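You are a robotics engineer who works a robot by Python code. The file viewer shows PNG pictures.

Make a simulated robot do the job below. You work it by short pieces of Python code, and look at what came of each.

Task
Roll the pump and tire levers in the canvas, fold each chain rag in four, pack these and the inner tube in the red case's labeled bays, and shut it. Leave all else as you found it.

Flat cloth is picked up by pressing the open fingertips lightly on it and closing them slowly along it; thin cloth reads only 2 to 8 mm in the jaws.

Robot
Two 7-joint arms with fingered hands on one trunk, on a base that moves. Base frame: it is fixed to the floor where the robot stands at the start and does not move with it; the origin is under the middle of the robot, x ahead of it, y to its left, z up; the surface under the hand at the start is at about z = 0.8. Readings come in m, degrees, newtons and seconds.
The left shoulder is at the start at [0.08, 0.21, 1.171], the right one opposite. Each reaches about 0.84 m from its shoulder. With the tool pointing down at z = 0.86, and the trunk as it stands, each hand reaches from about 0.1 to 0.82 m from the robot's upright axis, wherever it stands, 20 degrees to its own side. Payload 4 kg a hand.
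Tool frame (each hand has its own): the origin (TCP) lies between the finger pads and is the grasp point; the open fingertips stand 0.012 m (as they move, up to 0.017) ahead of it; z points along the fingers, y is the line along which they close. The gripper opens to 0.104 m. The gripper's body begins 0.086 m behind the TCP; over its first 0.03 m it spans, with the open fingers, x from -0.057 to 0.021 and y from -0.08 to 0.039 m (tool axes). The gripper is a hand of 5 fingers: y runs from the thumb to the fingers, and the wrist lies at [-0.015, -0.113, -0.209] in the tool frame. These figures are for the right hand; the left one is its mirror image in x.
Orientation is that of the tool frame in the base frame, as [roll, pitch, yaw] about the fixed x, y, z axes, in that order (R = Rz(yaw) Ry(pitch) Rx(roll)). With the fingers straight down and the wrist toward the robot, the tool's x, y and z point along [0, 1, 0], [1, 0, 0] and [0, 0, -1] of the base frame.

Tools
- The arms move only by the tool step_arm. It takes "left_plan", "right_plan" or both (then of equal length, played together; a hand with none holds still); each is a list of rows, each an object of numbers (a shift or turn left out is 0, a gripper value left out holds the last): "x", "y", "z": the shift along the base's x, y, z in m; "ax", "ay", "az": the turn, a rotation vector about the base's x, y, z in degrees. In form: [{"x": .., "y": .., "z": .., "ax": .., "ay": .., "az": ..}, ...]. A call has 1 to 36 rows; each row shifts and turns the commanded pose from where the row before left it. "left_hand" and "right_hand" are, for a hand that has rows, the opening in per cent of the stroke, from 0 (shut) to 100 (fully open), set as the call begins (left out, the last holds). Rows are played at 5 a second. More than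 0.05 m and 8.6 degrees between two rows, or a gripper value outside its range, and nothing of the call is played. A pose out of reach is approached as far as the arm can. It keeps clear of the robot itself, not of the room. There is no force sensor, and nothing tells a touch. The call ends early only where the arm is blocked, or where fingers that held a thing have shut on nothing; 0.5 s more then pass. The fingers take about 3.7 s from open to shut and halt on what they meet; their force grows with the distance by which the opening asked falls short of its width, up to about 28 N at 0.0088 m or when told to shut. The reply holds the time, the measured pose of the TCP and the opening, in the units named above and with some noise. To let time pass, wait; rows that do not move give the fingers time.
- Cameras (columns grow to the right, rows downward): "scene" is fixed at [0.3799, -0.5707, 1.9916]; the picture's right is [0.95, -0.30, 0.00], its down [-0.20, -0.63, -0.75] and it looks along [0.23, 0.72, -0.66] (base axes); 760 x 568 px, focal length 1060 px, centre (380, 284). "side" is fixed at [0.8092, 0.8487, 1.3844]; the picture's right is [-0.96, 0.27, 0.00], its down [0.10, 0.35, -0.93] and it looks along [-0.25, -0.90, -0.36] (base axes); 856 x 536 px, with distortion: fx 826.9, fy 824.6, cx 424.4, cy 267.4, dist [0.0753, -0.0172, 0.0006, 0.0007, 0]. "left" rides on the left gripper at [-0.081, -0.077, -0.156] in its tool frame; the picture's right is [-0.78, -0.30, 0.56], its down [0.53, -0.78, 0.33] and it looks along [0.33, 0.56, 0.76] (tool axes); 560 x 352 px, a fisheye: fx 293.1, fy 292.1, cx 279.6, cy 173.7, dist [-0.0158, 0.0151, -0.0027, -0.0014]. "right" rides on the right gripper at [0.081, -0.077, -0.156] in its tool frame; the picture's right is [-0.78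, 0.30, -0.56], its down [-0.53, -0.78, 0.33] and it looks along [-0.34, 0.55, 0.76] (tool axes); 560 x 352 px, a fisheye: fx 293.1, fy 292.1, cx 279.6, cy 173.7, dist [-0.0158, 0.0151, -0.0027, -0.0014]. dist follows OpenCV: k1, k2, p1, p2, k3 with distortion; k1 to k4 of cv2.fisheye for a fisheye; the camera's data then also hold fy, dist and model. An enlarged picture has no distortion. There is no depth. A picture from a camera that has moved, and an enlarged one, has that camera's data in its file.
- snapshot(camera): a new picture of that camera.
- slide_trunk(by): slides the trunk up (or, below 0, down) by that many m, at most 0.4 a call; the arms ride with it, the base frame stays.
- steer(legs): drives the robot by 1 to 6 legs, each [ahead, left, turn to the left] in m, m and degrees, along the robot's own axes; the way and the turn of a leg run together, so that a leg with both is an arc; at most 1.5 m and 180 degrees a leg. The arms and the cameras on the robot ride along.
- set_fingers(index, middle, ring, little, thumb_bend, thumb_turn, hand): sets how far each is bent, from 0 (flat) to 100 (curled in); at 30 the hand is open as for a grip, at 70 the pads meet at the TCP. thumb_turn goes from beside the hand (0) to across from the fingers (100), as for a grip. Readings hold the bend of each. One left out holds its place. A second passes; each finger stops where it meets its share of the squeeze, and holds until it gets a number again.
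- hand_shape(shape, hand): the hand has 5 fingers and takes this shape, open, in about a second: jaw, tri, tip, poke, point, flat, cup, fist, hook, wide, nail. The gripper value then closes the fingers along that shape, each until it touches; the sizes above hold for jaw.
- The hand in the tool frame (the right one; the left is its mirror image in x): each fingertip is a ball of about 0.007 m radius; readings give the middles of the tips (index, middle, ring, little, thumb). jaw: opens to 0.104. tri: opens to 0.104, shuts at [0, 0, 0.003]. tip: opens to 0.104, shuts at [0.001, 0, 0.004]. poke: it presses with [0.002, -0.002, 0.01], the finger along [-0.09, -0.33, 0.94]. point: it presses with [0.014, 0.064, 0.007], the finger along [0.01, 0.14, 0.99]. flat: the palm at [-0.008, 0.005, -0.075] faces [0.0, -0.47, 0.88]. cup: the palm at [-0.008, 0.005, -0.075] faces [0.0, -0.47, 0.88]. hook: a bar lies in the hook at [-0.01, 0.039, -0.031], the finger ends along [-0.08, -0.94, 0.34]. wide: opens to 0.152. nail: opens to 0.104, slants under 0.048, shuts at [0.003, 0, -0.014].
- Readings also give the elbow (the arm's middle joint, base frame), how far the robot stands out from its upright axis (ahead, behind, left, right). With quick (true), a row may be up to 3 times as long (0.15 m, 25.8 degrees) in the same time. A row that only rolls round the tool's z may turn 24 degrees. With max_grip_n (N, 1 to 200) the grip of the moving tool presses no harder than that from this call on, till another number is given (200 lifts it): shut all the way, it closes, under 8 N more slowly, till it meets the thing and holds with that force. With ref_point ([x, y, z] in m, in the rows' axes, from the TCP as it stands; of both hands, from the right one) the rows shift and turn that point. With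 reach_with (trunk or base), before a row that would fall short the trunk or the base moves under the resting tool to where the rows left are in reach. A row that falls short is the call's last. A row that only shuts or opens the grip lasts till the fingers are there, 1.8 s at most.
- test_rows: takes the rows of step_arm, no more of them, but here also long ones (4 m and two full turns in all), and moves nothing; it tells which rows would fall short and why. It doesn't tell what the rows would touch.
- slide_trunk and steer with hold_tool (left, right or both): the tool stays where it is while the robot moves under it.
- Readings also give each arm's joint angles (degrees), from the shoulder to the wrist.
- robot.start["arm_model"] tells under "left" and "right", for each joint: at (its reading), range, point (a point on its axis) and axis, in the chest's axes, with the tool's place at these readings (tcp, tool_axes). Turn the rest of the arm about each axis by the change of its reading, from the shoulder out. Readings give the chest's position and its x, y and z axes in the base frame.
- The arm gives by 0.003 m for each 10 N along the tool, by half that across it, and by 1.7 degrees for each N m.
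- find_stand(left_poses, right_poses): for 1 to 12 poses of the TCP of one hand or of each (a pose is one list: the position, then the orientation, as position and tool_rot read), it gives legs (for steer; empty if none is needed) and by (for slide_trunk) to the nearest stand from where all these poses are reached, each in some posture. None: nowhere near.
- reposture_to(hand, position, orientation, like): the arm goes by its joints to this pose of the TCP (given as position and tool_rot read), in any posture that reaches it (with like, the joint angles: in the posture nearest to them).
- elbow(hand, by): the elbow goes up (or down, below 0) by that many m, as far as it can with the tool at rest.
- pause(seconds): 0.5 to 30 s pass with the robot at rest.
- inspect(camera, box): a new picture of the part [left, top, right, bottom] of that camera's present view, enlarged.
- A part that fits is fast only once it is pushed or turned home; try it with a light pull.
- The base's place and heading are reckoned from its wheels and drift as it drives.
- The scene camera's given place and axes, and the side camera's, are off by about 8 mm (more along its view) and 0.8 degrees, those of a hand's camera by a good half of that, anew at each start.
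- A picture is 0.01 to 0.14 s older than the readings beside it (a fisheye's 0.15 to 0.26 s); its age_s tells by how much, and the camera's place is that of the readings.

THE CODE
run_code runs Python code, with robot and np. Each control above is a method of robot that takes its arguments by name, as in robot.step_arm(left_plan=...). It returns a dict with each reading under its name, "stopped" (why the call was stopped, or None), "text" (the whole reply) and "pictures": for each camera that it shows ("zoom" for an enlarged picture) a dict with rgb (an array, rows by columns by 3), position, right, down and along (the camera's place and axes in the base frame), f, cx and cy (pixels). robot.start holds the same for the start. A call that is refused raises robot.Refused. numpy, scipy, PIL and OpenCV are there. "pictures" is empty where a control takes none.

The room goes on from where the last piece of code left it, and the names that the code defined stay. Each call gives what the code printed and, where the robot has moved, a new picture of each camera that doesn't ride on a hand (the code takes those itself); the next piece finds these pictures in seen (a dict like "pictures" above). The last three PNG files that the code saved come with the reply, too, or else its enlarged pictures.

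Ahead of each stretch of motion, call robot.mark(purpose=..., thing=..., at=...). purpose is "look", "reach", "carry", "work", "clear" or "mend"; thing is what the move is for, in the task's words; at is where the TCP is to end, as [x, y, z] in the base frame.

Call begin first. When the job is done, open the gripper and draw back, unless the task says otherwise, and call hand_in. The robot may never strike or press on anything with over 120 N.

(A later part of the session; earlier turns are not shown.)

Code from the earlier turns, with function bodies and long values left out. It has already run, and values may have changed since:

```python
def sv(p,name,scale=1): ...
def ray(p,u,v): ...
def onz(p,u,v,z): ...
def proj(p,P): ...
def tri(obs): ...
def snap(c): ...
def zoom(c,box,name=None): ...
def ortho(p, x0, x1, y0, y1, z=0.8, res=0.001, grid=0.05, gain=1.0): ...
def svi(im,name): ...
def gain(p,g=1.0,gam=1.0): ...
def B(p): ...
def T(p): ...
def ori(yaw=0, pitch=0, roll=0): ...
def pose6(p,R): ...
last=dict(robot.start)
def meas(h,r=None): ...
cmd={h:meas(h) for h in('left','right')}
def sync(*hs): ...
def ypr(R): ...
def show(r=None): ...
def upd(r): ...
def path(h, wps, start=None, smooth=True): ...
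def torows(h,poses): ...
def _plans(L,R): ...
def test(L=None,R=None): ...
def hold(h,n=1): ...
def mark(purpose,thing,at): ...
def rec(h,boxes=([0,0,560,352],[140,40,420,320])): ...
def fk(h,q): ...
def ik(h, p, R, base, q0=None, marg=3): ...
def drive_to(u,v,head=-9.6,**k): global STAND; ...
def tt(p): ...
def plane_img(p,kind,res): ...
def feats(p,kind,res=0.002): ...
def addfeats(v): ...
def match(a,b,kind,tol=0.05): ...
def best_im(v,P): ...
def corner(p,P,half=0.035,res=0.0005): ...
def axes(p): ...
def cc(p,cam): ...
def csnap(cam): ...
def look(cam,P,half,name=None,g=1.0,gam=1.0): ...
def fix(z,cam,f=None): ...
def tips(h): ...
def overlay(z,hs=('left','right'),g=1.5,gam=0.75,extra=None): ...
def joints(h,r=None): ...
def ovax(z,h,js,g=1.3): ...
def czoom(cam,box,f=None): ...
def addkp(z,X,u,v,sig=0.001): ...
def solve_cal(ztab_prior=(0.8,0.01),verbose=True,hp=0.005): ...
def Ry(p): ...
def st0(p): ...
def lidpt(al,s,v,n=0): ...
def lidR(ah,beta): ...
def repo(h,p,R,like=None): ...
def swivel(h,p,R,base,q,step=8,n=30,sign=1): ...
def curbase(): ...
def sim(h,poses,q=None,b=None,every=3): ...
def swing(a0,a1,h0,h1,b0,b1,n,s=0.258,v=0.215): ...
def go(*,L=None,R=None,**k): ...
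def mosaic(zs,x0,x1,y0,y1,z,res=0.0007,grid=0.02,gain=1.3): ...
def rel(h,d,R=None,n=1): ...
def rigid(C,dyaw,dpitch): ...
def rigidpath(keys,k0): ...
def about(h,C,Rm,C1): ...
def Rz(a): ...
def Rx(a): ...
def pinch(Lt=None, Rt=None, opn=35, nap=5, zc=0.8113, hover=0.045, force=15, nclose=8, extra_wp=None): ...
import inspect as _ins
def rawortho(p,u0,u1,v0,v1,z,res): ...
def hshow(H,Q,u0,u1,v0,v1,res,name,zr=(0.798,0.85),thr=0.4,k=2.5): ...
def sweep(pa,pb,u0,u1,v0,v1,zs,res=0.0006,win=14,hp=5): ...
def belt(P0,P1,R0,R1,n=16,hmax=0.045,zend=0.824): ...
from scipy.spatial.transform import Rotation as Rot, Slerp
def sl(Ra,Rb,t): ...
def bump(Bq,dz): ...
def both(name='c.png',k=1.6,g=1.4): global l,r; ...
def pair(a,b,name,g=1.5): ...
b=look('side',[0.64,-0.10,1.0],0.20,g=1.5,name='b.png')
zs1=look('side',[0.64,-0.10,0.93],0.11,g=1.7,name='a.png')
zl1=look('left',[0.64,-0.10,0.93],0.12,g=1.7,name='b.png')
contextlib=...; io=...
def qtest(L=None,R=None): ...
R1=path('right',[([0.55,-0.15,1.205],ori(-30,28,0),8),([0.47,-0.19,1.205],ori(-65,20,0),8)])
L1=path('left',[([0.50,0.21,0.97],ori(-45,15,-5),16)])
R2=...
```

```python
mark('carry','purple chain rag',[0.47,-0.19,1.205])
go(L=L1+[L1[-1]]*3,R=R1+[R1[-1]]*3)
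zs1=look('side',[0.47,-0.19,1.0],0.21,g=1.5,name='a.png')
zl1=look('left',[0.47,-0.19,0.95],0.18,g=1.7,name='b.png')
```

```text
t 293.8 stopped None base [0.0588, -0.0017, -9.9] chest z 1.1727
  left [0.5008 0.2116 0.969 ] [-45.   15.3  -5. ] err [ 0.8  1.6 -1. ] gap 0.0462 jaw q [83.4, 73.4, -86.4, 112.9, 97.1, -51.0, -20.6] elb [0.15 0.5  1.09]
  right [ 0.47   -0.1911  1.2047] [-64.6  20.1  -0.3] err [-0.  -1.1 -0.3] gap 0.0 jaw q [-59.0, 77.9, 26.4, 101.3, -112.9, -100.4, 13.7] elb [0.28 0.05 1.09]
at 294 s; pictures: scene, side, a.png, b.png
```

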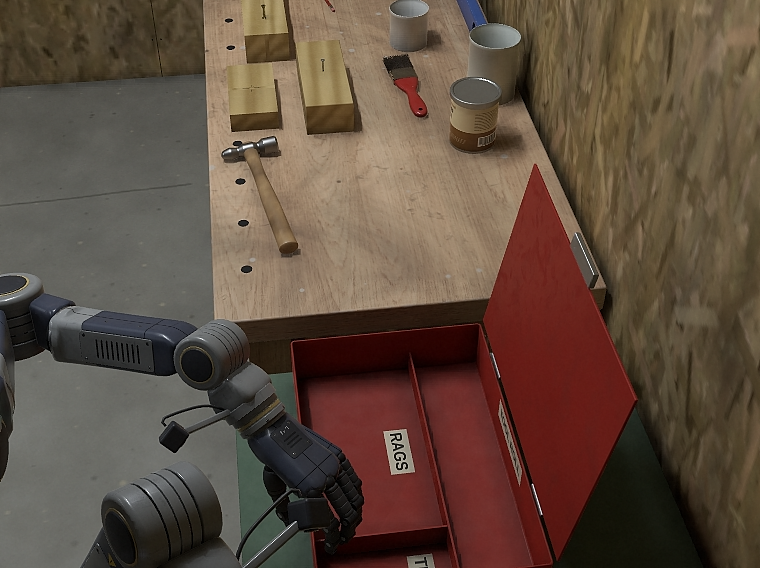

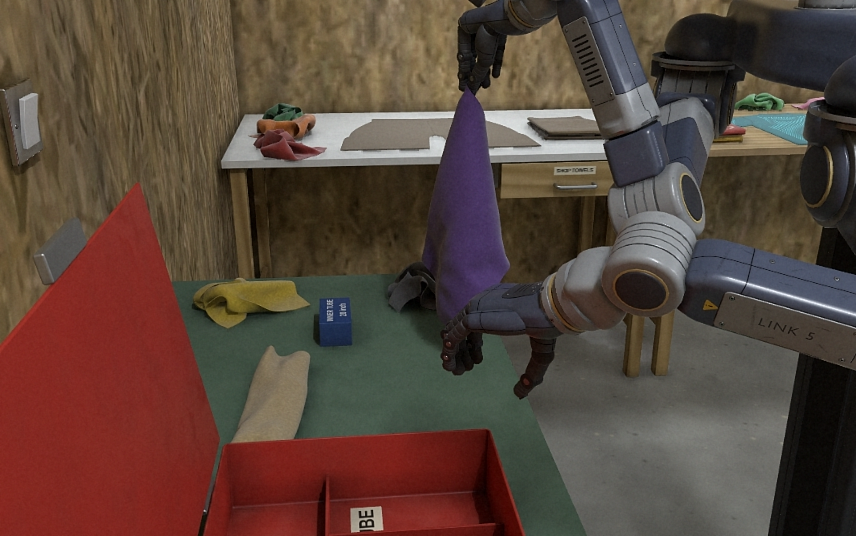

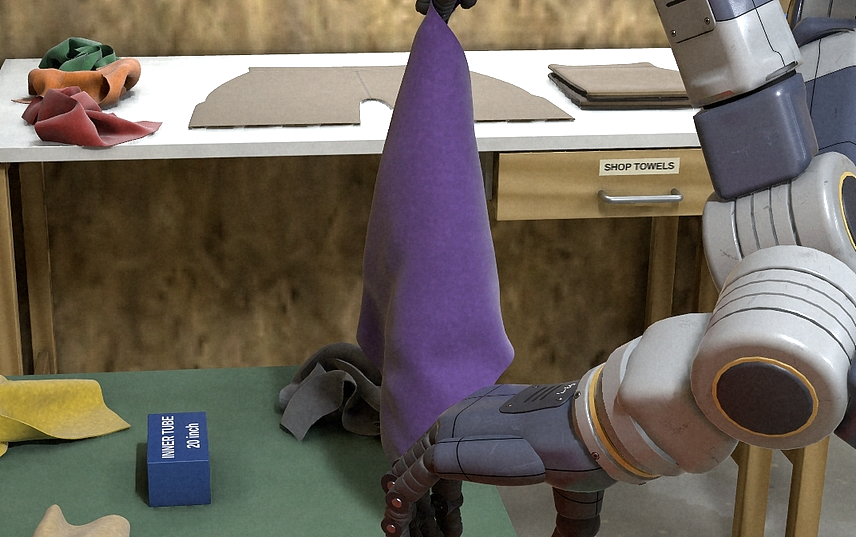

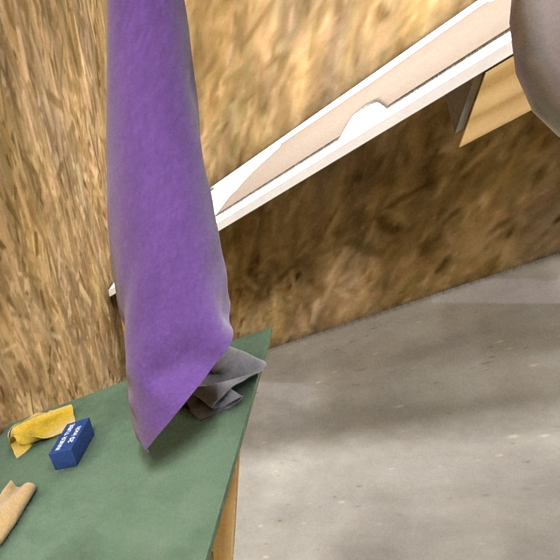

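```python
zs1=look('side',[0.46,-0.19,0.93],0.10,g=1.7,name='a.png')
zl1=look('left',[0.46,-0.19,0.93],0.12,g=1.7,name='b.png')
zr1=look('right',[0.46,-0.19,0.93],0.12,g=1.7,name='c.png')
R2=path('right',[([0.50,-0.16,1.165],ori(-65,20,0),4),([0.655,-0.005,0.975],ori(-60,15,0),14)],smooth=False)
qtest(None,R2)
sim('right',R2,every=4)
R3=path('right',[([0.64,-0.08,0.92],ori(10,10,0),14)],start=R2[-1])
qtest(None,R2+R3)
sim('right',R2+R3,every=4)
```

```text
every row is in reach
   3 [ 0.5   -0.16   1.165] [ -60.   71.   30.   96. -108. -102.   25.] elb [0.27 0.04 1.06] wr [ 0.41 -0.01  1.32]
   7 [ 0.544 -0.116  1.111] [ -60.   67.   33.   87. -101. -102.   39.] elb [0.26 0.03 1.04] wr [0.45 0.03 1.27]
   11 [ 0.589 -0.071  1.056] [ -59.   66.   37.   74.  -95. -101.   53.] elb [0.26 0.03 1.03] wr [0.49 0.07 1.22]
   15 [ 0.633 -0.027  1.002] [-55.  67.  39.  56. -91. -97.  67.] elb [0.28 0.02 1.04] wr [0.53 0.11 1.17]
   17 [ 0.655 -0.005  0.975] [-52.  69.  39.  44. -90. -95.  75.] elb [0.29 0.02 1.05] wr [0.56 0.13 1.15]
every row is in reach
   3 [ 0.5   -0.16   1.165] [ -60.   71.   30.   96. -108. -102.   25.] elb [0.27 0.04 1.06] wr [ 0.41 -0.01  1.32]
   7 [ 0.544 -0.116  1.111] [ -60.   67.   33.   87. -101. -102.   39.] elb [0.26 0.03 1.04] wr [0.45 0.03 1.27]
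   11 [ 0.589 -0.071  1.056] [ -59.   66.   37.   74.  -95. -101.   53.] elb [0.26 0.03 1.03] wr [0.49 0.07 1.22]
   15 [ 0.633 -0.027  1.002] [-55.  67.  39.  56. -91. -97.  67.] elb [0.28 0.02 1.04] wr [0.53 0.11 1.17]
   19 [ 0.653 -0.016  0.967] [-56.  63.  41.  58. -85. -88.  62.] elb [0.27 0.02 1.02] wr [0.53 0.1  1.14]
   23 [ 0.649 -0.037  0.951] [-59.  54.  45.  78. -70. -75.  35.] elb [0.24 0.   0.99] wr [0.5  0.03 1.13]
   27 [ 0.644 -0.059  0.936] [-58.  48.  51.  91. -46. -70.   5.] elb [ 0.23 -0.02  0.96] wr [ 0.49 -0.05  1.12]
   31 [ 0.64 -0.08  0.92] [-50.  44.  54.  95. -21. -75. -23.] elb [ 0.25 -0.04  0.95] wr [ 0.49 -0.12  1.11]
at 295 s; pictures: scene, side, a.png, b.png, c.png
```

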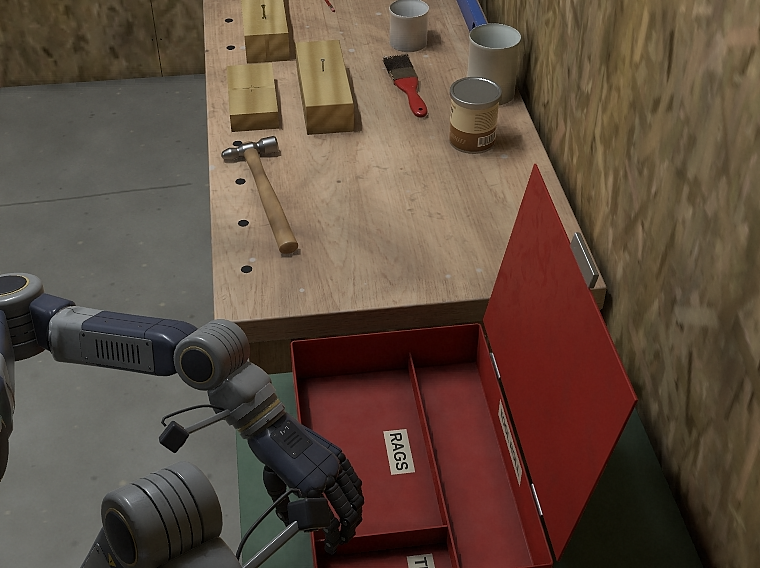

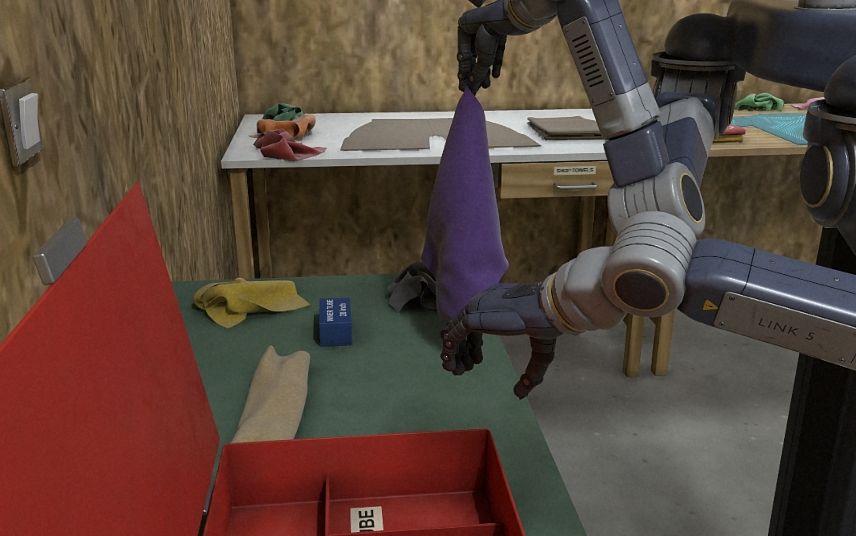

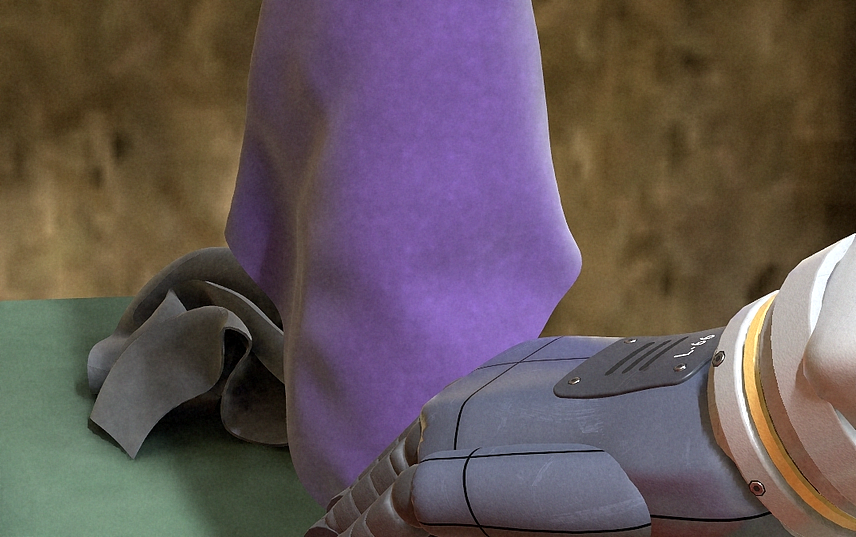

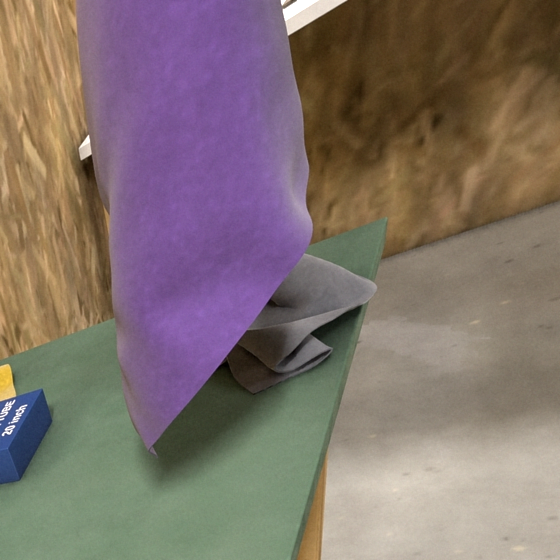

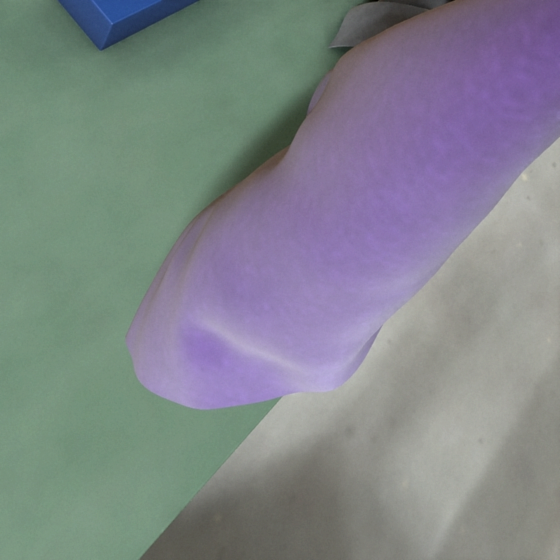

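```python
mark('work','purple chain rag',[0.655,-0.005,0.975])
go(R=R2[:12])
zs1=look('side',[0.55,-0.12,0.92],0.16,g=1.5,name='a.png')
both('c.png',k=1.4)
```

```text
t 298.2 stopped None base [0.0588, -0.0017, -9.9] chest z 1.1733
  left [0.5009 0.2116 0.969 ] [-45.   15.3  -5. ] err [ 0.9  1.6 -1. ] gap 0.0462 jaw q [83.4, 73.3, -86.5, 112.9, 97.0, -50.9, -20.6] elb [0.15 0.5  1.09]
  right [ 0.5887 -0.0721  1.0563] [-62.   17.3  -0.1] err [ 0.1 -0.7 -0.1] gap 0.0 jaw q [-60.4, 66.2, 39.1, 74.8, -97.2, -98.9, 52.6] elb [0.26 0.03 1.04]
at 299 s; pictures: scene, side, a.png, c.png
```

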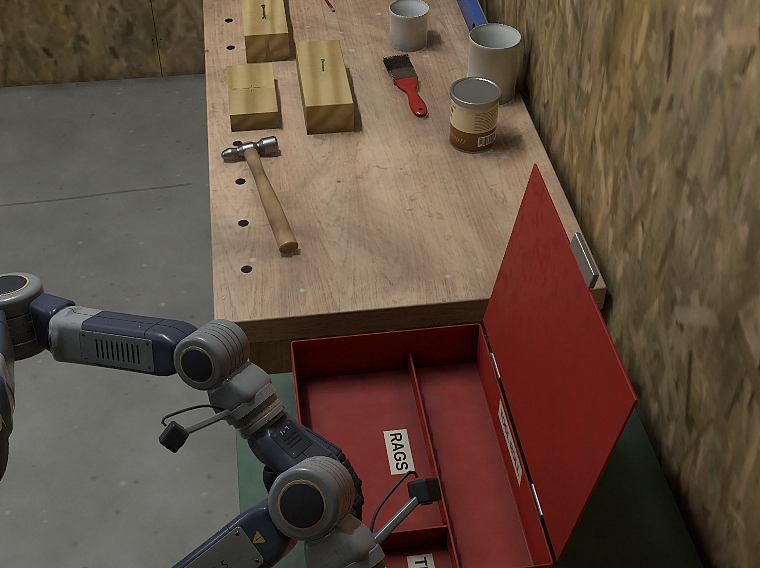

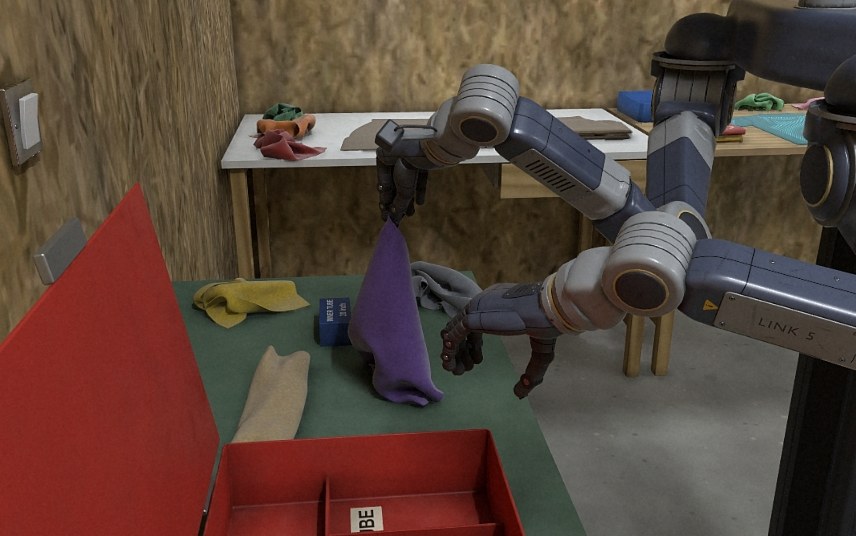

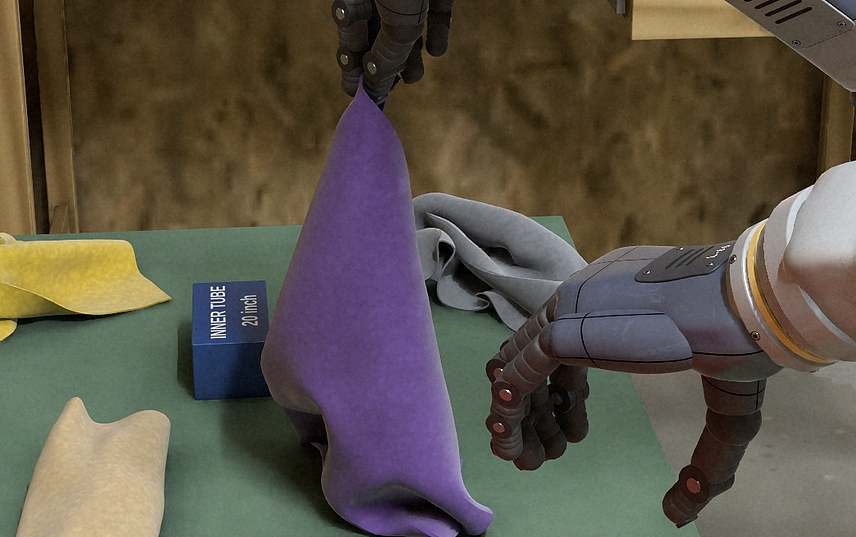

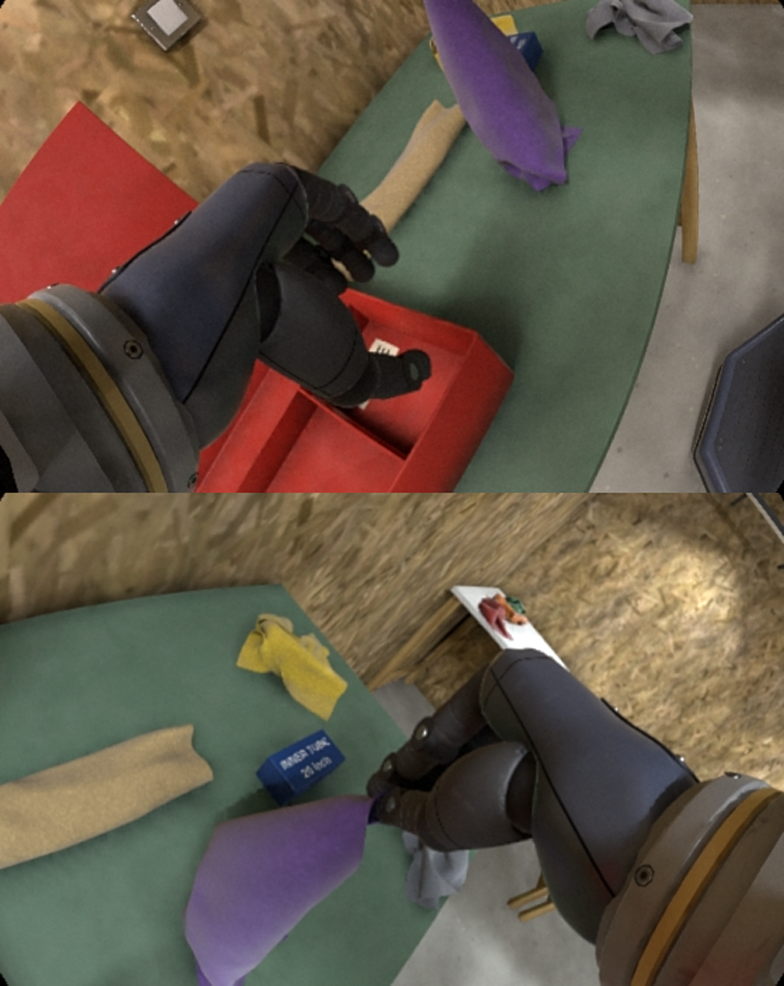

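```python
zs1=look('side',[0.55,-0.07,0.84],0.08,g=1.7,name='a.png')
zl1=look('left',[0.55,-0.07,0.84],0.11,g=1.7,name='b.png')
zr1=look('right',[0.55,-0.07,0.84],0.11,g=1.7,name='c.png')
```

```text
at 299 s; pictures: a.png, b.png, c.png
```

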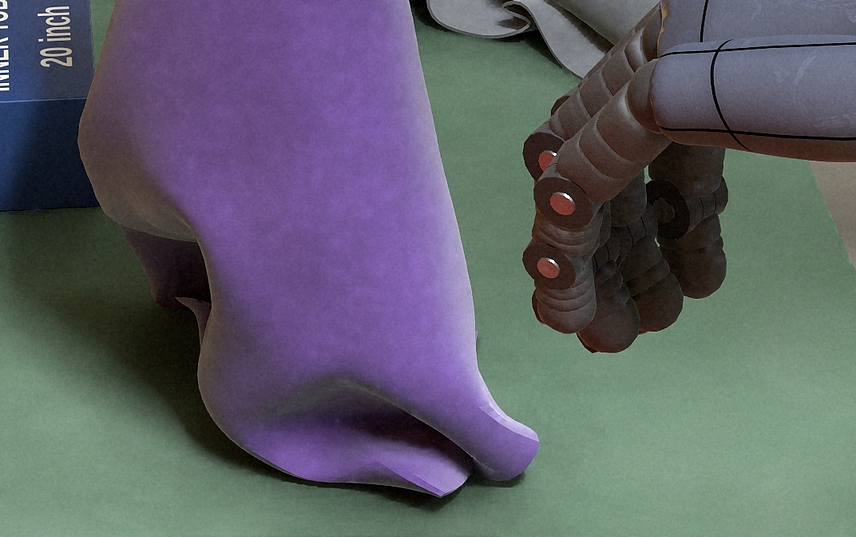

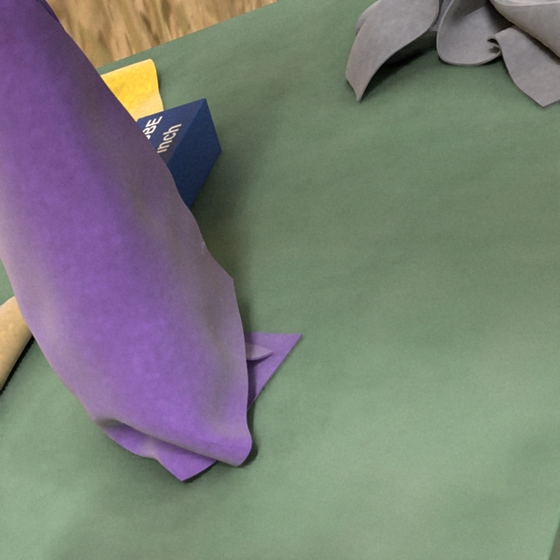

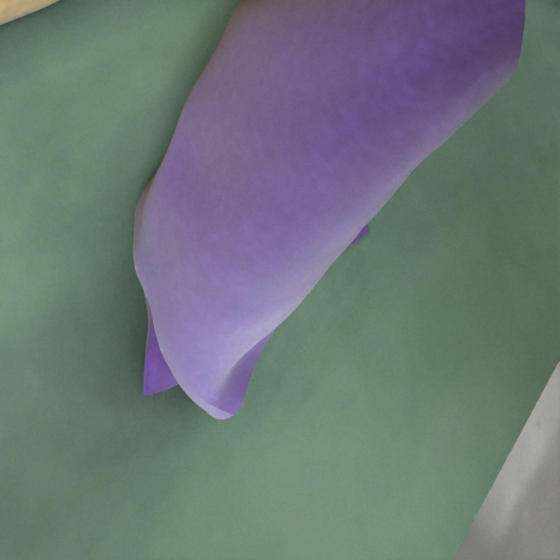

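```python
R=path('right',[([0.665,0.0,1.035],ori(-58,15,0),7),([0.715,0.045,0.975],ori(-50,12,0),7)],smooth=False)
go(R=R)
zs1=look('side',[0.62,-0.03,0.88],0.15,g=1.5,name='a.png')
zl1=look('left',[0.60,-0.04,0.84],0.16,g=1.7,name='b.png')
zr1=look('right',[0.60,-0.04,0.84],0.16,g=1.7,name='c.png')
```

```text
t 302.1 stopped None base [0.0588, -0.0017, -9.9] chest z 1.1732
  left [0.5009 0.2116 0.969 ] [-45.   15.3  -5. ] err [ 0.9  1.6 -1. ] gap 0.0462 jaw q [83.5, 73.4, -86.5, 113.1, 96.9, -50.9, -20.5] elb [0.15 0.5  1.09]
  right [0.7159 0.0451 0.9741] [-49.9  12.2   0.1] err [ 0.9  0.1 -0.9] gap 0.0 jaw q [-43.7, 81.2, 40.6, 18.6, -88.8, -86.9, 80.4] elb [0.34 0.01 1.11]
at 303 s; pictures: scene, side, a.png, b.png, c.png
```

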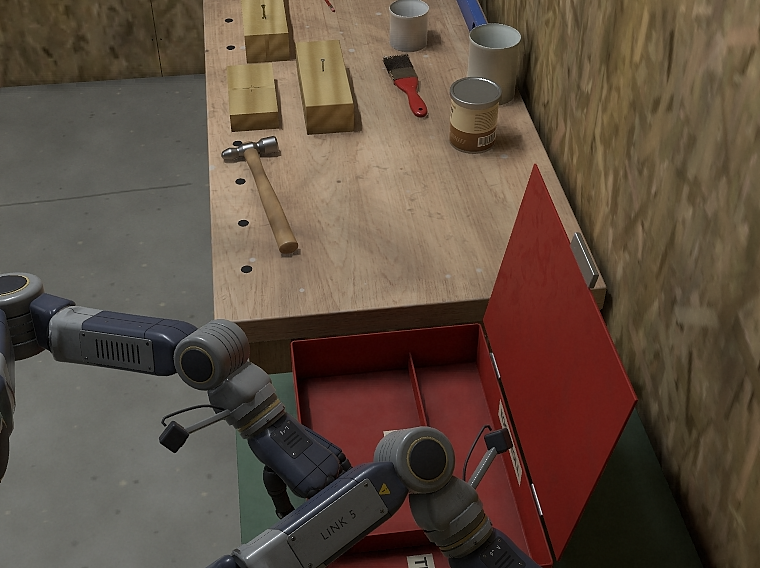

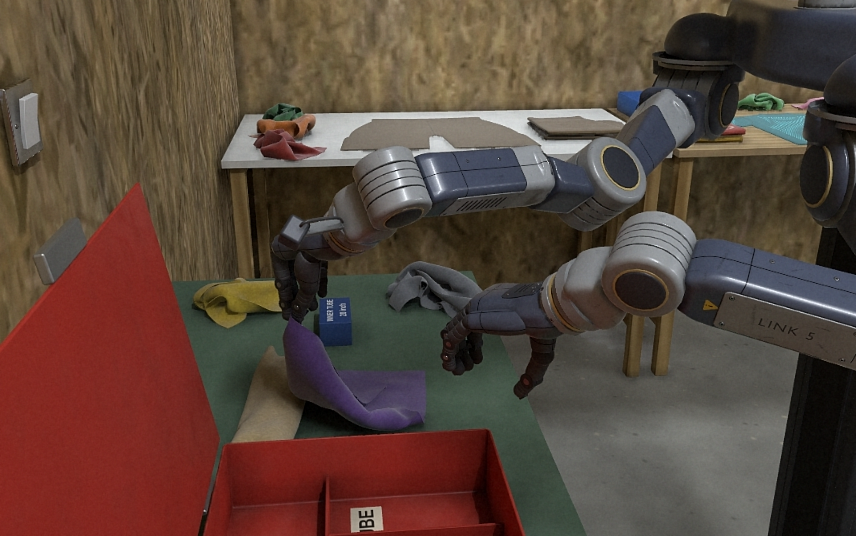

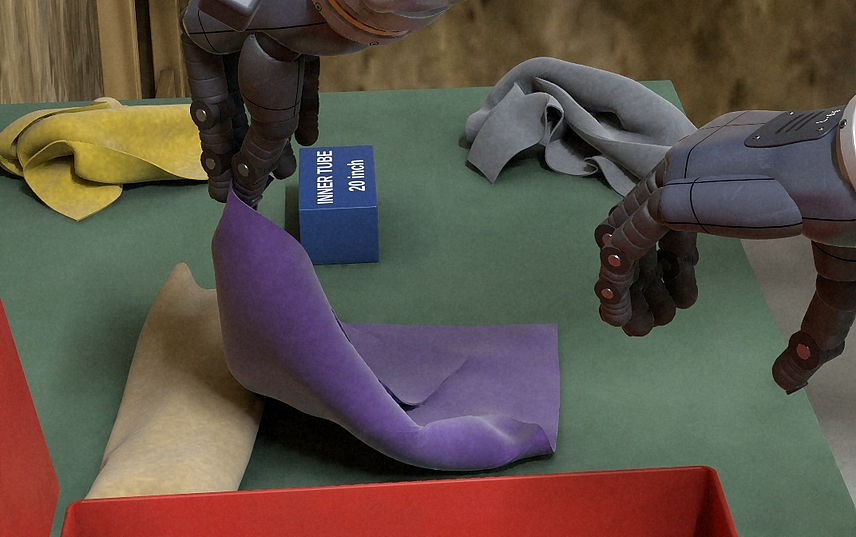

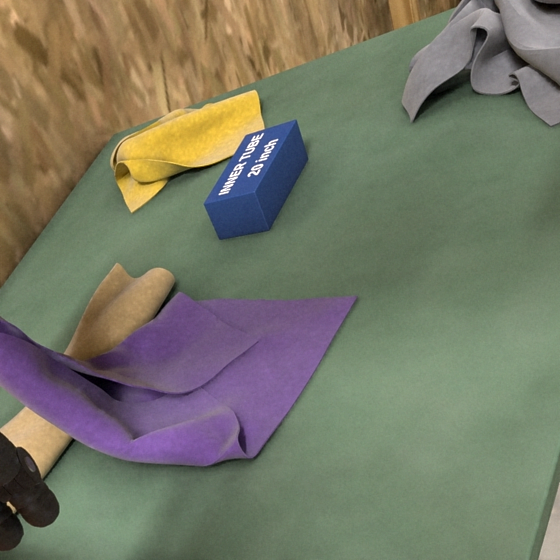

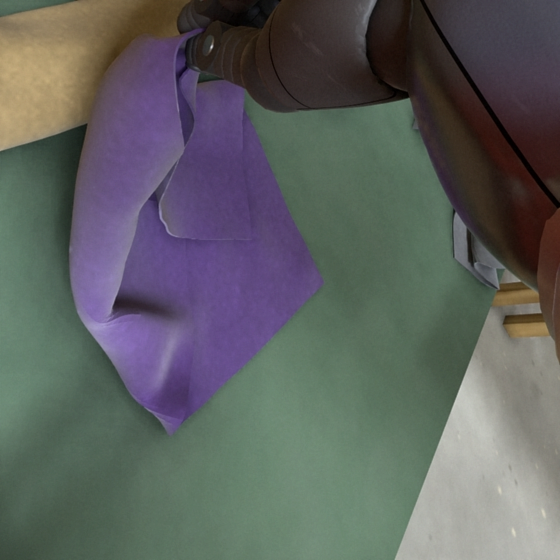

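```python
zl1=look('left',[0.60,-0.03,0.81],0.085,g=2.0,name='a.png')
zr1=look('right',[0.60,-0.03,0.81],0.085,g=2.0,name='b.png')
zs1=look('side',[0.60,-0.03,0.82],0.07,g=2.0,name='c.png')
```

```text
at 305 s; pictures: a.png, b.png, c.png
```

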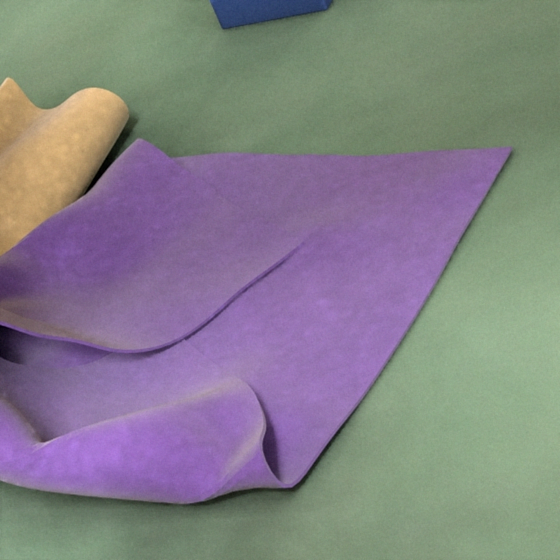

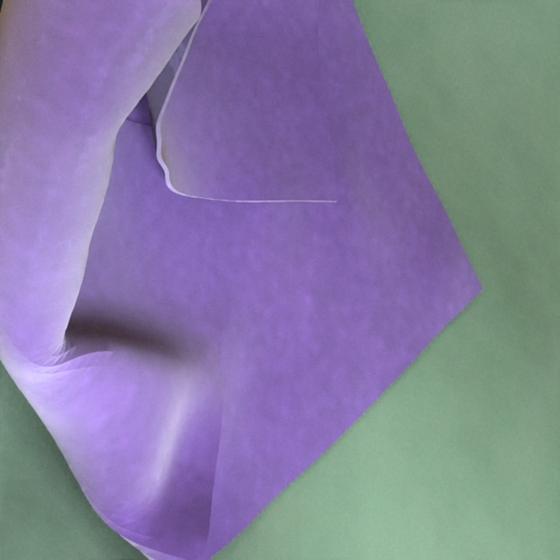

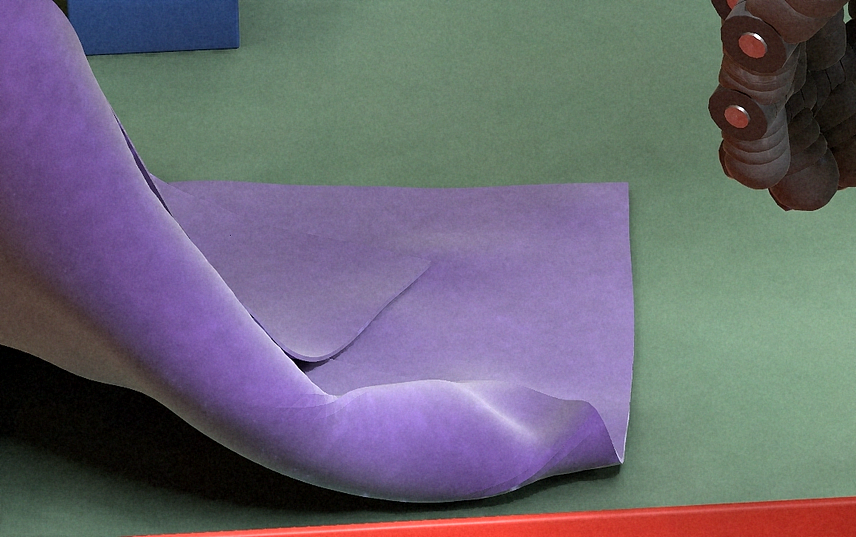

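```python
print('flap corner',tri([(zl1,312,240),(zr1,337,201),(zs1,433,262)]))
print('edge bend',tri([(zl1,140,351),(zr1,180,195),(zs1,315,360)]))
print('lowest',tri([(zl1,512,149),(zr1,482,289),(zs1,628,183)]))
print('left fold',tri([(zl1,292,487),(zs1,622,463)]))
print('right fold',np.round(onz(zl1,140,140,0.805),3))
am=robot.start['arm_model']['right']
print(type(am), am.keys() if isinstance(am,dict) else len(am))
try:
    for j in am['joints']: print(j['range'])
except Exception as e:
    print(am)
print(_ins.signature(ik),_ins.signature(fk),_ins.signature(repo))
```

```text
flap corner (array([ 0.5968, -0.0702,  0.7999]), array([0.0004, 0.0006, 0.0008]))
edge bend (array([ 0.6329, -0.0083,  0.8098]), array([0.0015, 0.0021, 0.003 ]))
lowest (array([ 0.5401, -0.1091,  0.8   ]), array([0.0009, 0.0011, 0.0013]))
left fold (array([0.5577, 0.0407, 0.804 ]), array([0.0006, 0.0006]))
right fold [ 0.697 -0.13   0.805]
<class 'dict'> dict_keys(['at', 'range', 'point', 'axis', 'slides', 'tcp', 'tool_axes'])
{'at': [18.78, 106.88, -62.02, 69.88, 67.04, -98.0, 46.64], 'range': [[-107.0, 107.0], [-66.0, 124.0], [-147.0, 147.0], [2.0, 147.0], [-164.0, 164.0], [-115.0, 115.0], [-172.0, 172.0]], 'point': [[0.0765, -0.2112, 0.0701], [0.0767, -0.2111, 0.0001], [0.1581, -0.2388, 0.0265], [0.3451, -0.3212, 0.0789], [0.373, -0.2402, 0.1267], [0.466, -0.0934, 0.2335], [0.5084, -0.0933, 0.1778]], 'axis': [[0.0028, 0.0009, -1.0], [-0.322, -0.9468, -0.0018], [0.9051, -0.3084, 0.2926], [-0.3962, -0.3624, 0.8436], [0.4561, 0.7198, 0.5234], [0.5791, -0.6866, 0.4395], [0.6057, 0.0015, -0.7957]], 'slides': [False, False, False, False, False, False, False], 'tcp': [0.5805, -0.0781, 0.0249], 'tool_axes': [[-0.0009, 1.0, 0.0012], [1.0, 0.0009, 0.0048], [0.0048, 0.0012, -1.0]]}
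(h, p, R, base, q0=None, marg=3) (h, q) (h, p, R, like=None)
at 305 s; pictures: none, as the robot has not moved
```

```python
o=fk('right',np.array(last['right_joints']) if 'right_joints' in last else np.array([-43.7, 81.2, 40.6, 18.6, -88.8, -86.9, 80.4]))
print(type(o),[np.shape(x) for x in o])
print([k for k in last.keys()])
print(o)
print(curbase())
```

```text
<class 'tuple'> [(3,), (3, 3), (7, 3)]
['stopped', 'text', 'time', 'left_position', 'left_tool_rot', 'left_finger_gap', 'left_shape', 'left_bend', 'left_fingertips', 'left_joint angles', 'left_elbow', 'right_position', 'right_tool_rot', 'right_finger_gap', 'right_shape', 'right_bend', 'right_fingertips', 'right_joint angles', 'right_elbow', 'trunk travel left (down, up)', 'robot x, y, heading', 'stands out', 'chest position', 'chest axes', 'pictures', 'arm_model', "left joints allow a turn about the tool's z of", "right joints allow a turn about the tool's z of", 'left hand out of reach, approached as far as the arm can']
(array([ 0.6529,  0.0385, -0.1956]), array([[ 0.7625,  0.631 ,  0.1426],
       [ 0.6469, -0.7459, -0.1586],
       [ 0.0063,  0.2132, -0.977 ]]), array([[ 0.0765, -0.2112,  0.0701],
       [ 0.0767, -0.2111,  0.0001],
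       [ 0.141 , -0.1497, -0.0133],
       [ 0.2804,  0.0016, -0.06  ],
       [ 0.3673,  0.0401, -0.0354],
       [ 0.54  ,  0.1467, -0.0155],
       [ 0.5746,  0.1064, -0.0612]]))
(np.float64(0.057048804046005354), np.float64(0.006773149311369805), np.float64(1.1732), -0.3000000000000007)
at 305 s; pictures: none, as the robot has not moved
```

```python
RNG={h:np.array(robot.start['arm_model'][h]['range']) for h in ('left','right')}
def tochest(p,R_,b=None):
    b=b or curbase(); Z=Rz(-b[3])
    return Z@(np.array(p)-np.array(b[:3])), Z@R_
def fromchest(pc,b=None):
    b=b or curbase(); return Rz(b[3])@pc+np.array(b[:3])
def perr(h,q,pc,Rc):
    p,R_,_=fk(h,q)
    return np.r_[pc-p,0.2*Rot.from_matrix(Rc@R_.T).as_rotvec()]
def jac(h,q,pc,Rc):
    e0=perr(h,q,pc,Rc); J=np.zeros((6,7))
    for i in range(7):
        d=np.zeros(7); d[i]=0.05
        J[:,i]=-(perr(h,q+d,pc,Rc)-e0)/0.05
    return J,e0
def solve(h,q,pc,Rc,it=30):
    q=np.array(q,float)
    for _ in range(it):
        J,e=jac(h,q,pc,Rc)
        if np.linalg.norm(e)<2e-4: break
        dq=J.T@np.linalg.solve(J@J.T+1e-9*np.eye(6),e)
        m=np.abs(dq).max()
        q=q+dq*min(1,15/m)
    return q,np.linalg.norm(perr(h,q,pc,Rc))
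def circle(h,p,R_,q0=None,b=None,step=14,n=60,pr=True):
    pc,Rc=tochest(p,R_,b)
    q,e=solve(h,q0 if q0 is not None else last[h+'_joint angles'],pc,Rc,60)
    if e>2e-3: print('no solution',e); return []
    out=[]; nprev=None; qs=q.copy()
    for k in range(n):
        J,_=jac(h,q,pc,Rc); nv=np.linalg.svd(J)[2][-1]
        if nprev is not None and nv@nprev<0: nv=-nv
        nprev=nv
        qw=(q+180)%360-180
        mg=np.minimum(qw-RNG[h][:,0],RNG[h][:,1]-qw)
        el=fromchest(fk(h,q)[2][3],b)
        out.append((qw,mg,el))
        q,e=solve(h,q+nv*step*1.5,pc,Rc,6)
        if k>5 and np.abs((q-qs+180)%360-180).max()<step*0.6: break
    if pr:
        for qw,mg,el in out[::2]:
            print('   ',np.round(qw).astype(int),'elb',np.round(el,2),'ok' if mg.min()>0 else 'X j%d'%(mg.argmin()+1),round(mg.min()))
    return out
print('now'); o=circle('right',cmd['right'][0],cmd['right'][1])
print('yaw0'); o=circle('right',[0.72,0.045,0.95],ori(0,12,0))
```

```text
now
    [-41  84  41  12 -89 -87  84] elb [ 0.35 -0.    1.13] ok 10
    [-39  82  11  12 -60 -90  84] elb [ 0.36 -0.02  1.11] ok 10
    [-36  83 -19  12 -30 -92  86] elb [ 0.38 -0.04  1.12] ok 10
    [-33  84 -49  12  -1 -93  89] elb [ 0.39 -0.06  1.13] ok 10
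    [-32  87 -78  12  29 -92  92] elb [ 0.4  -0.07  1.15] ok 10
    [ -32   90 -108   12   58  -90   94] elb [ 0.4  -0.06  1.18] ok 10
    [ -34   92 -137   12   88  -87   95] elb [ 0.39 -0.05  1.2 ] ok 10
    [ -36   94 -167   12  117  -84   95] elb [ 0.38 -0.03  1.21] X j3 -20
    [-39  94 164  12 147 -82  93] elb [ 0.36 -0.01  1.21] X j3 -17
    [-42  92 134  12 177 -81  90] elb [0.35 0.   1.2 ] X j5 -13
    [ -43   90  105   12 -154  -81   87] elb [0.34 0.01 1.18] ok 10
    [ -43   87   76   12 -124  -83   85] elb [0.34 0.01 1.15] ok 10
yaw0
    [-53  65  53  62 -54 -57   6] elb [0.28 0.02 1.03] ok 54
    [-40  56  23  62 -35 -67  18] elb [ 0.31 -0.05  0.99] ok 48
    [-24  54  -8  62 -17 -73  30] elb [ 0.35 -0.11  0.98] ok 42
    [-10  60 -39  62   2 -75  44] elb [ 0.38 -0.18  1.01] ok 40
    [  0  72 -68  62  22 -72  59] elb [ 0.42 -0.22  1.07] ok 43
    [  2  87 -95  62  44 -63  74] elb [ 0.43 -0.24  1.16] ok 37
    [  -3  102 -123   62   65  -50   85] elb [ 0.42 -0.21  1.25] ok 22
    [ -15  113 -152   62   86  -36   90] elb [ 0.4  -0.15  1.31] X j3 -5
    [ -28  116 -179   62  110  -23   87] elb [ 0.36 -0.08  1.32] X j3 -32
    [-38 114 162  62 140 -16  71] elb [ 0.34 -0.04  1.32] X j3 -15
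    [-44 112 149  62 172 -13  49] elb [ 0.32 -0.01  1.3 ] X j5 -8
    [ -49  109  138   62 -155  -14   25] elb [0.31 0.01 1.28] ok 9
    [ -54  103  124   62 -123  -19    5] elb [0.29 0.04 1.25] ok 21
    [-59  91 102  62 -94 -31  -4] elb [0.27 0.06 1.19] ok 33
    [-59  76  76  62 -71 -46  -1] elb [0.27 0.05 1.1 ] ok 48
at 305 s; pictures: none, as the robot has not moved
```

```python
qn=np.array(last['right_joint angles'])
for (pt,Rt) in [([0.715,0.04,0.975],ori(50,15,0)),([0.715,0.04,0.975],ori(30,15,0)),([0.715,0.04,0.975],ori(70,20,0))]:
    o=circle('right',pt,Rt,q0=[20,70,-70,80,30,-70,40],pr=False)
    ok=[x for x in o if x[1].min()>15 and x[2][1]<-0.2 and x[2][2]>1.0]
    for qw,mg,el in ok[::2]:
        dev=[fromchest(fk('right',qn+(qw-qn)*t)[0])-np.array(pt) for t in (0.25,0.5,0.75)]
        print(np.round(qw),np.round(el,2),np.round(dev,3).tolist())
    print()
```

```text
[ 14.  73. -65.  59.  74. -51. -14.] [ 0.4  -0.29  1.08] [[0.065, -0.05, 0.04], [0.1, -0.054, 0.085], [0.078, -0.024, 0.077]]
[ 17.  87. -91.  59.  98. -36. -13.] [ 0.41 -0.31  1.16] [[0.084, -0.027, 0.094], [0.109, -0.002, 0.175], [0.072, 0.034, 0.139]]
[  14.   99. -113.   59.  128.  -25.  -22.] [ 0.41 -0.3   1.23] [[0.085, 0.013, 0.136], [0.083, 0.076, 0.233], [0.032, 0.107, 0.163]]
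[ -1.  60. -25.  59.  46. -67. -25.] [ 0.38 -0.21  1.01] [[0.026, -0.045, -0.019], [0.047, -0.058, -0.015], [0.043, -0.041, -0.004]]
[ 11.  69. -55.  59.  66. -55. -16.] [ 0.4  -0.28  1.05] [[0.056, -0.052, 0.022], [0.089, -0.062, 0.055], [0.073, -0.035, 0.054]]

[ 13.  71. -67.  69.  45. -54.  23.] [ 0.4  -0.29  1.07] [[0.074, -0.073, 0.065], [0.11, -0.084, 0.126], [0.089, -0.041, 0.113]]
[ 15.  89. -94.  69.  62. -40.  37.] [ 0.42 -0.31  1.17] [[0.095, -0.053, 0.136], [0.118, -0.031, 0.245], [0.083, 0.029, 0.198]]
[  10.  106. -121.   69.   78.  -23.   49.] [ 0.41 -0.27  1.27] [[0.099, -0.008, 0.208], [0.083, 0.071, 0.347], [0.034, 0.136, 0.24]]
[  8.  64. -54.  69.  38. -59.  16.] [ 0.39 -0.26  1.03] [[0.061, -0.073, 0.037], [0.095, -0.092, 0.077], [0.08, -0.056, 0.073]]

[ 11.  73. -58.  44.  99. -59. -54.] [ 0.41 -0.28  1.08] [[0.035, -0.021, -0.001], [0.056, -0.019, 0.016], [0.042, -0.006, 0.019]]
[  3.  66. -29.  44.  73. -69. -55.] [ 0.4  -0.23  1.04] [[0.012, -0.024, -0.032], [0.026, -0.027, -0.033], [0.024, -0.017, -0.02]]
[ 14.  84. -88.  44. 131. -49. -60.] [ 0.42 -0.3   1.14] [[0.05, 0.001, 0.038], [0.066, 0.023, 0.076], [0.037, 0.035, 0.061]]
at 305 s; pictures: none, as the robot has not moved
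```

```python
R=path('right',[([0.715,0.04,0.975],ori(65,18,0),18)])
qtest(None,R)
sim('right',R,every=3)
print()
sim('right',R,q=np.array([-38,82,0,18,-50,-90,84.]),every=3)
o=circle('right',[0.715,0.04,0.975],ori(65,18,0),q0=[11,73,-58,44,99,-59,-54])
```

```text
every row is in reach
   2 [0.715 0.044 0.975] [-52.  71.  44.  46. -81. -72.  52.] elb [0.29 0.02 1.06] wr [0.57 0.11 1.15]
   5 [0.715 0.043 0.975] [-56.  66.  50.  62. -65. -61.  23.] elb [0.27 0.02 1.04] wr [0.55 0.06 1.15]
   8 [0.715 0.042 0.975] [-54.  64.  54.  70. -42. -59.  -8.] elb [0.27 0.02 1.03] wr [0.55 0.   1.15]
   11 [0.715 0.042 0.975] [-48.  64.  56.  71. -21. -66. -35.] elb [0.3  0.   1.03] wr [ 0.57 -0.05  1.14]
   14 [0.715 0.041 0.975] [-40.  66.  56.  64.  -7. -76. -56.] elb [ 0.33 -0.02  1.04] wr [ 0.6  -0.09  1.14]
   17 [0.715 0.04  0.975] [-30.  71.  55.  50.   1. -86. -72.] elb [ 0.37 -0.05  1.06] wr [ 0.65 -0.12  1.14]

   2 [0.715 0.044 0.975] [-36.  65.   1.  46. -45. -86.  60.] elb [ 0.34 -0.05  1.03] wr [0.57 0.11 1.15]
   5 [0.715 0.043 0.975] [-33.  56.   2.  62. -34. -78.  38.] elb [ 0.33 -0.07  0.99] wr [0.55 0.06 1.15]
   8 [0.715 0.042 0.975] [-29.  51.   4.  70. -16. -71.  16.] elb [ 0.33 -0.1   0.97] wr [0.55 0.   1.15]
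   11 [0.715 0.042 0.975] [-23.  51.   6.  71.   5. -69.  -9.] elb [ 0.34 -0.12  0.97] wr [ 0.57 -0.05  1.14]
   14 [0.715 0.041 0.975] [-17.  54.   7.  64.  24. -73. -32.] elb [ 0.35 -0.14  0.98] wr [ 0.6  -0.09  1.14]
   17 [0.715 0.04  0.975] [-12.  61.   8.  50.  38. -79. -55.] elb [ 0.38 -0.15  1.01] wr [ 0.65 -0.12  1.14]
    [ 12  74 -62  49  94 -55 -44] elb [ 0.41 -0.28  1.08] ok 47
    [  4  65 -33  49  69 -67 -46] elb [ 0.4  -0.23  1.03] ok 47
    [ -8  62  -2  49  46 -76 -52] elb [ 0.39 -0.17  1.01] ok 39
    [-20  64  28  49  23 -83 -62] elb [ 0.38 -0.11  1.03] ok 32
    [-30  72  58  49  -2 -85 -73] elb [ 0.37 -0.05  1.07] ok 30
    [-33  84  86  49 -28 -82 -85] elb [ 0.37 -0.02  1.14] ok 33
    [-31  96 113  49 -53 -73 -95] elb [ 0.38 -0.04  1.21] ok 28
    [ -24  105  142   49  -79  -62 -100] elb [ 0.39 -0.08  1.27] ok 5
    [ -13  110  171   49 -104  -51  -99] elb [ 0.4  -0.14  1.3 ] X j3 -24
    [  -2  109 -163   49 -132  -42  -93] elb [ 0.41 -0.2   1.29] X j3 -16
    [   6  105 -139   49 -162  -37  -80] elb [ 0.41 -0.25  1.27] ok 2
    [  12   98 -118   49  166  -37  -66] elb [ 0.42 -0.29  1.22] X j5 -2
    [ 15  89 -97  49 134 -41 -52] elb [ 0.42 -0.3   1.17] ok 30
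    [ 14  78 -72  49 105 -51 -45] elb [ 0.41 -0.29  1.11] ok 46
at 305 s; pictures: scene, side
```

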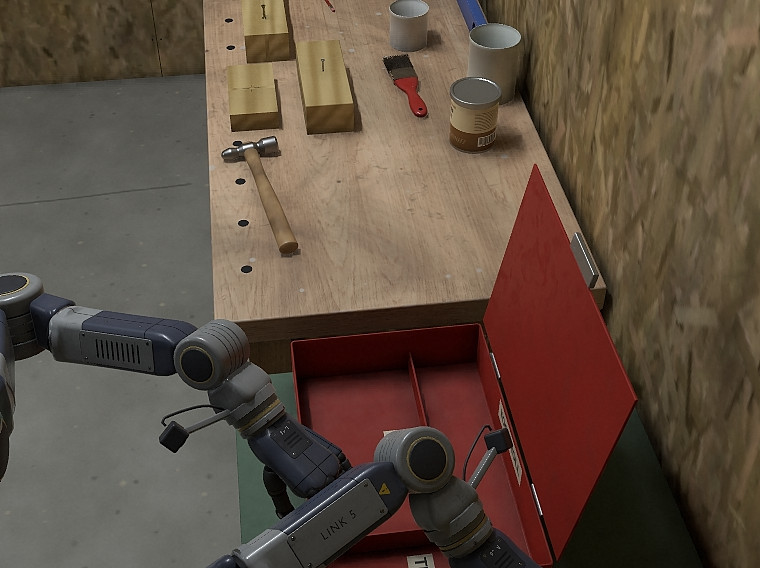

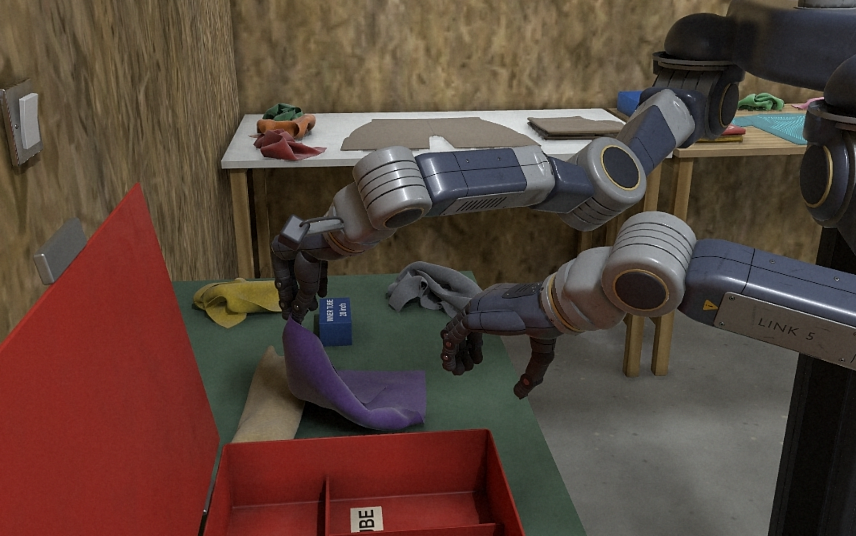

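```python
R=path('right',[([0.675,0.085,0.945],ori(-48,10,0),5),([0.625,0.112,0.875],ori(-42,6,0),5),([0.595,0.118,0.832],ori(-38,5,0),5)])
L=path('left',[([0.49,0.38,1.01],ori(-35,15,-5),8)]); L=L+[L[-1]]*(len(R)-len(L))
qtest(L,R)
mark('carry','purple chain rag',[0.595,0.118,0.832])
go(L=L,R=R)
zr1=look('right',[0.60,0.04,0.81],0.15,g=1.8,name='a.png')
zs1=look('side',[0.60,0.0,0.82],0.13,g=1.6,name='b.png')
```

```text
every row is in reach
t 308.5 stopped None base [0.0588, -0.0017, -9.9] chest z 1.1728
  left [0.4912 0.3817 1.0092] [-35.   15.   -4.9] err [ 1.2  1.7 -0.8] gap 0.0462 jaw q [97.1, 76.4, -75.7, 97.2, 112.9, -66.3, -38.5] elb [0.08 0.5  1.1 ]
  right [0.5957 0.1175 0.8318] [-37.9   5.1  -0.1] err [ 0.7 -0.5 -0.2] gap 0.0 jaw q [-66.4, 59.0, 49.8, 45.2, -81.3, -78.8, 74.8] elb [0.22 0.03 1.01]
at 309 s; pictures: scene, side, a.png, b.png
```

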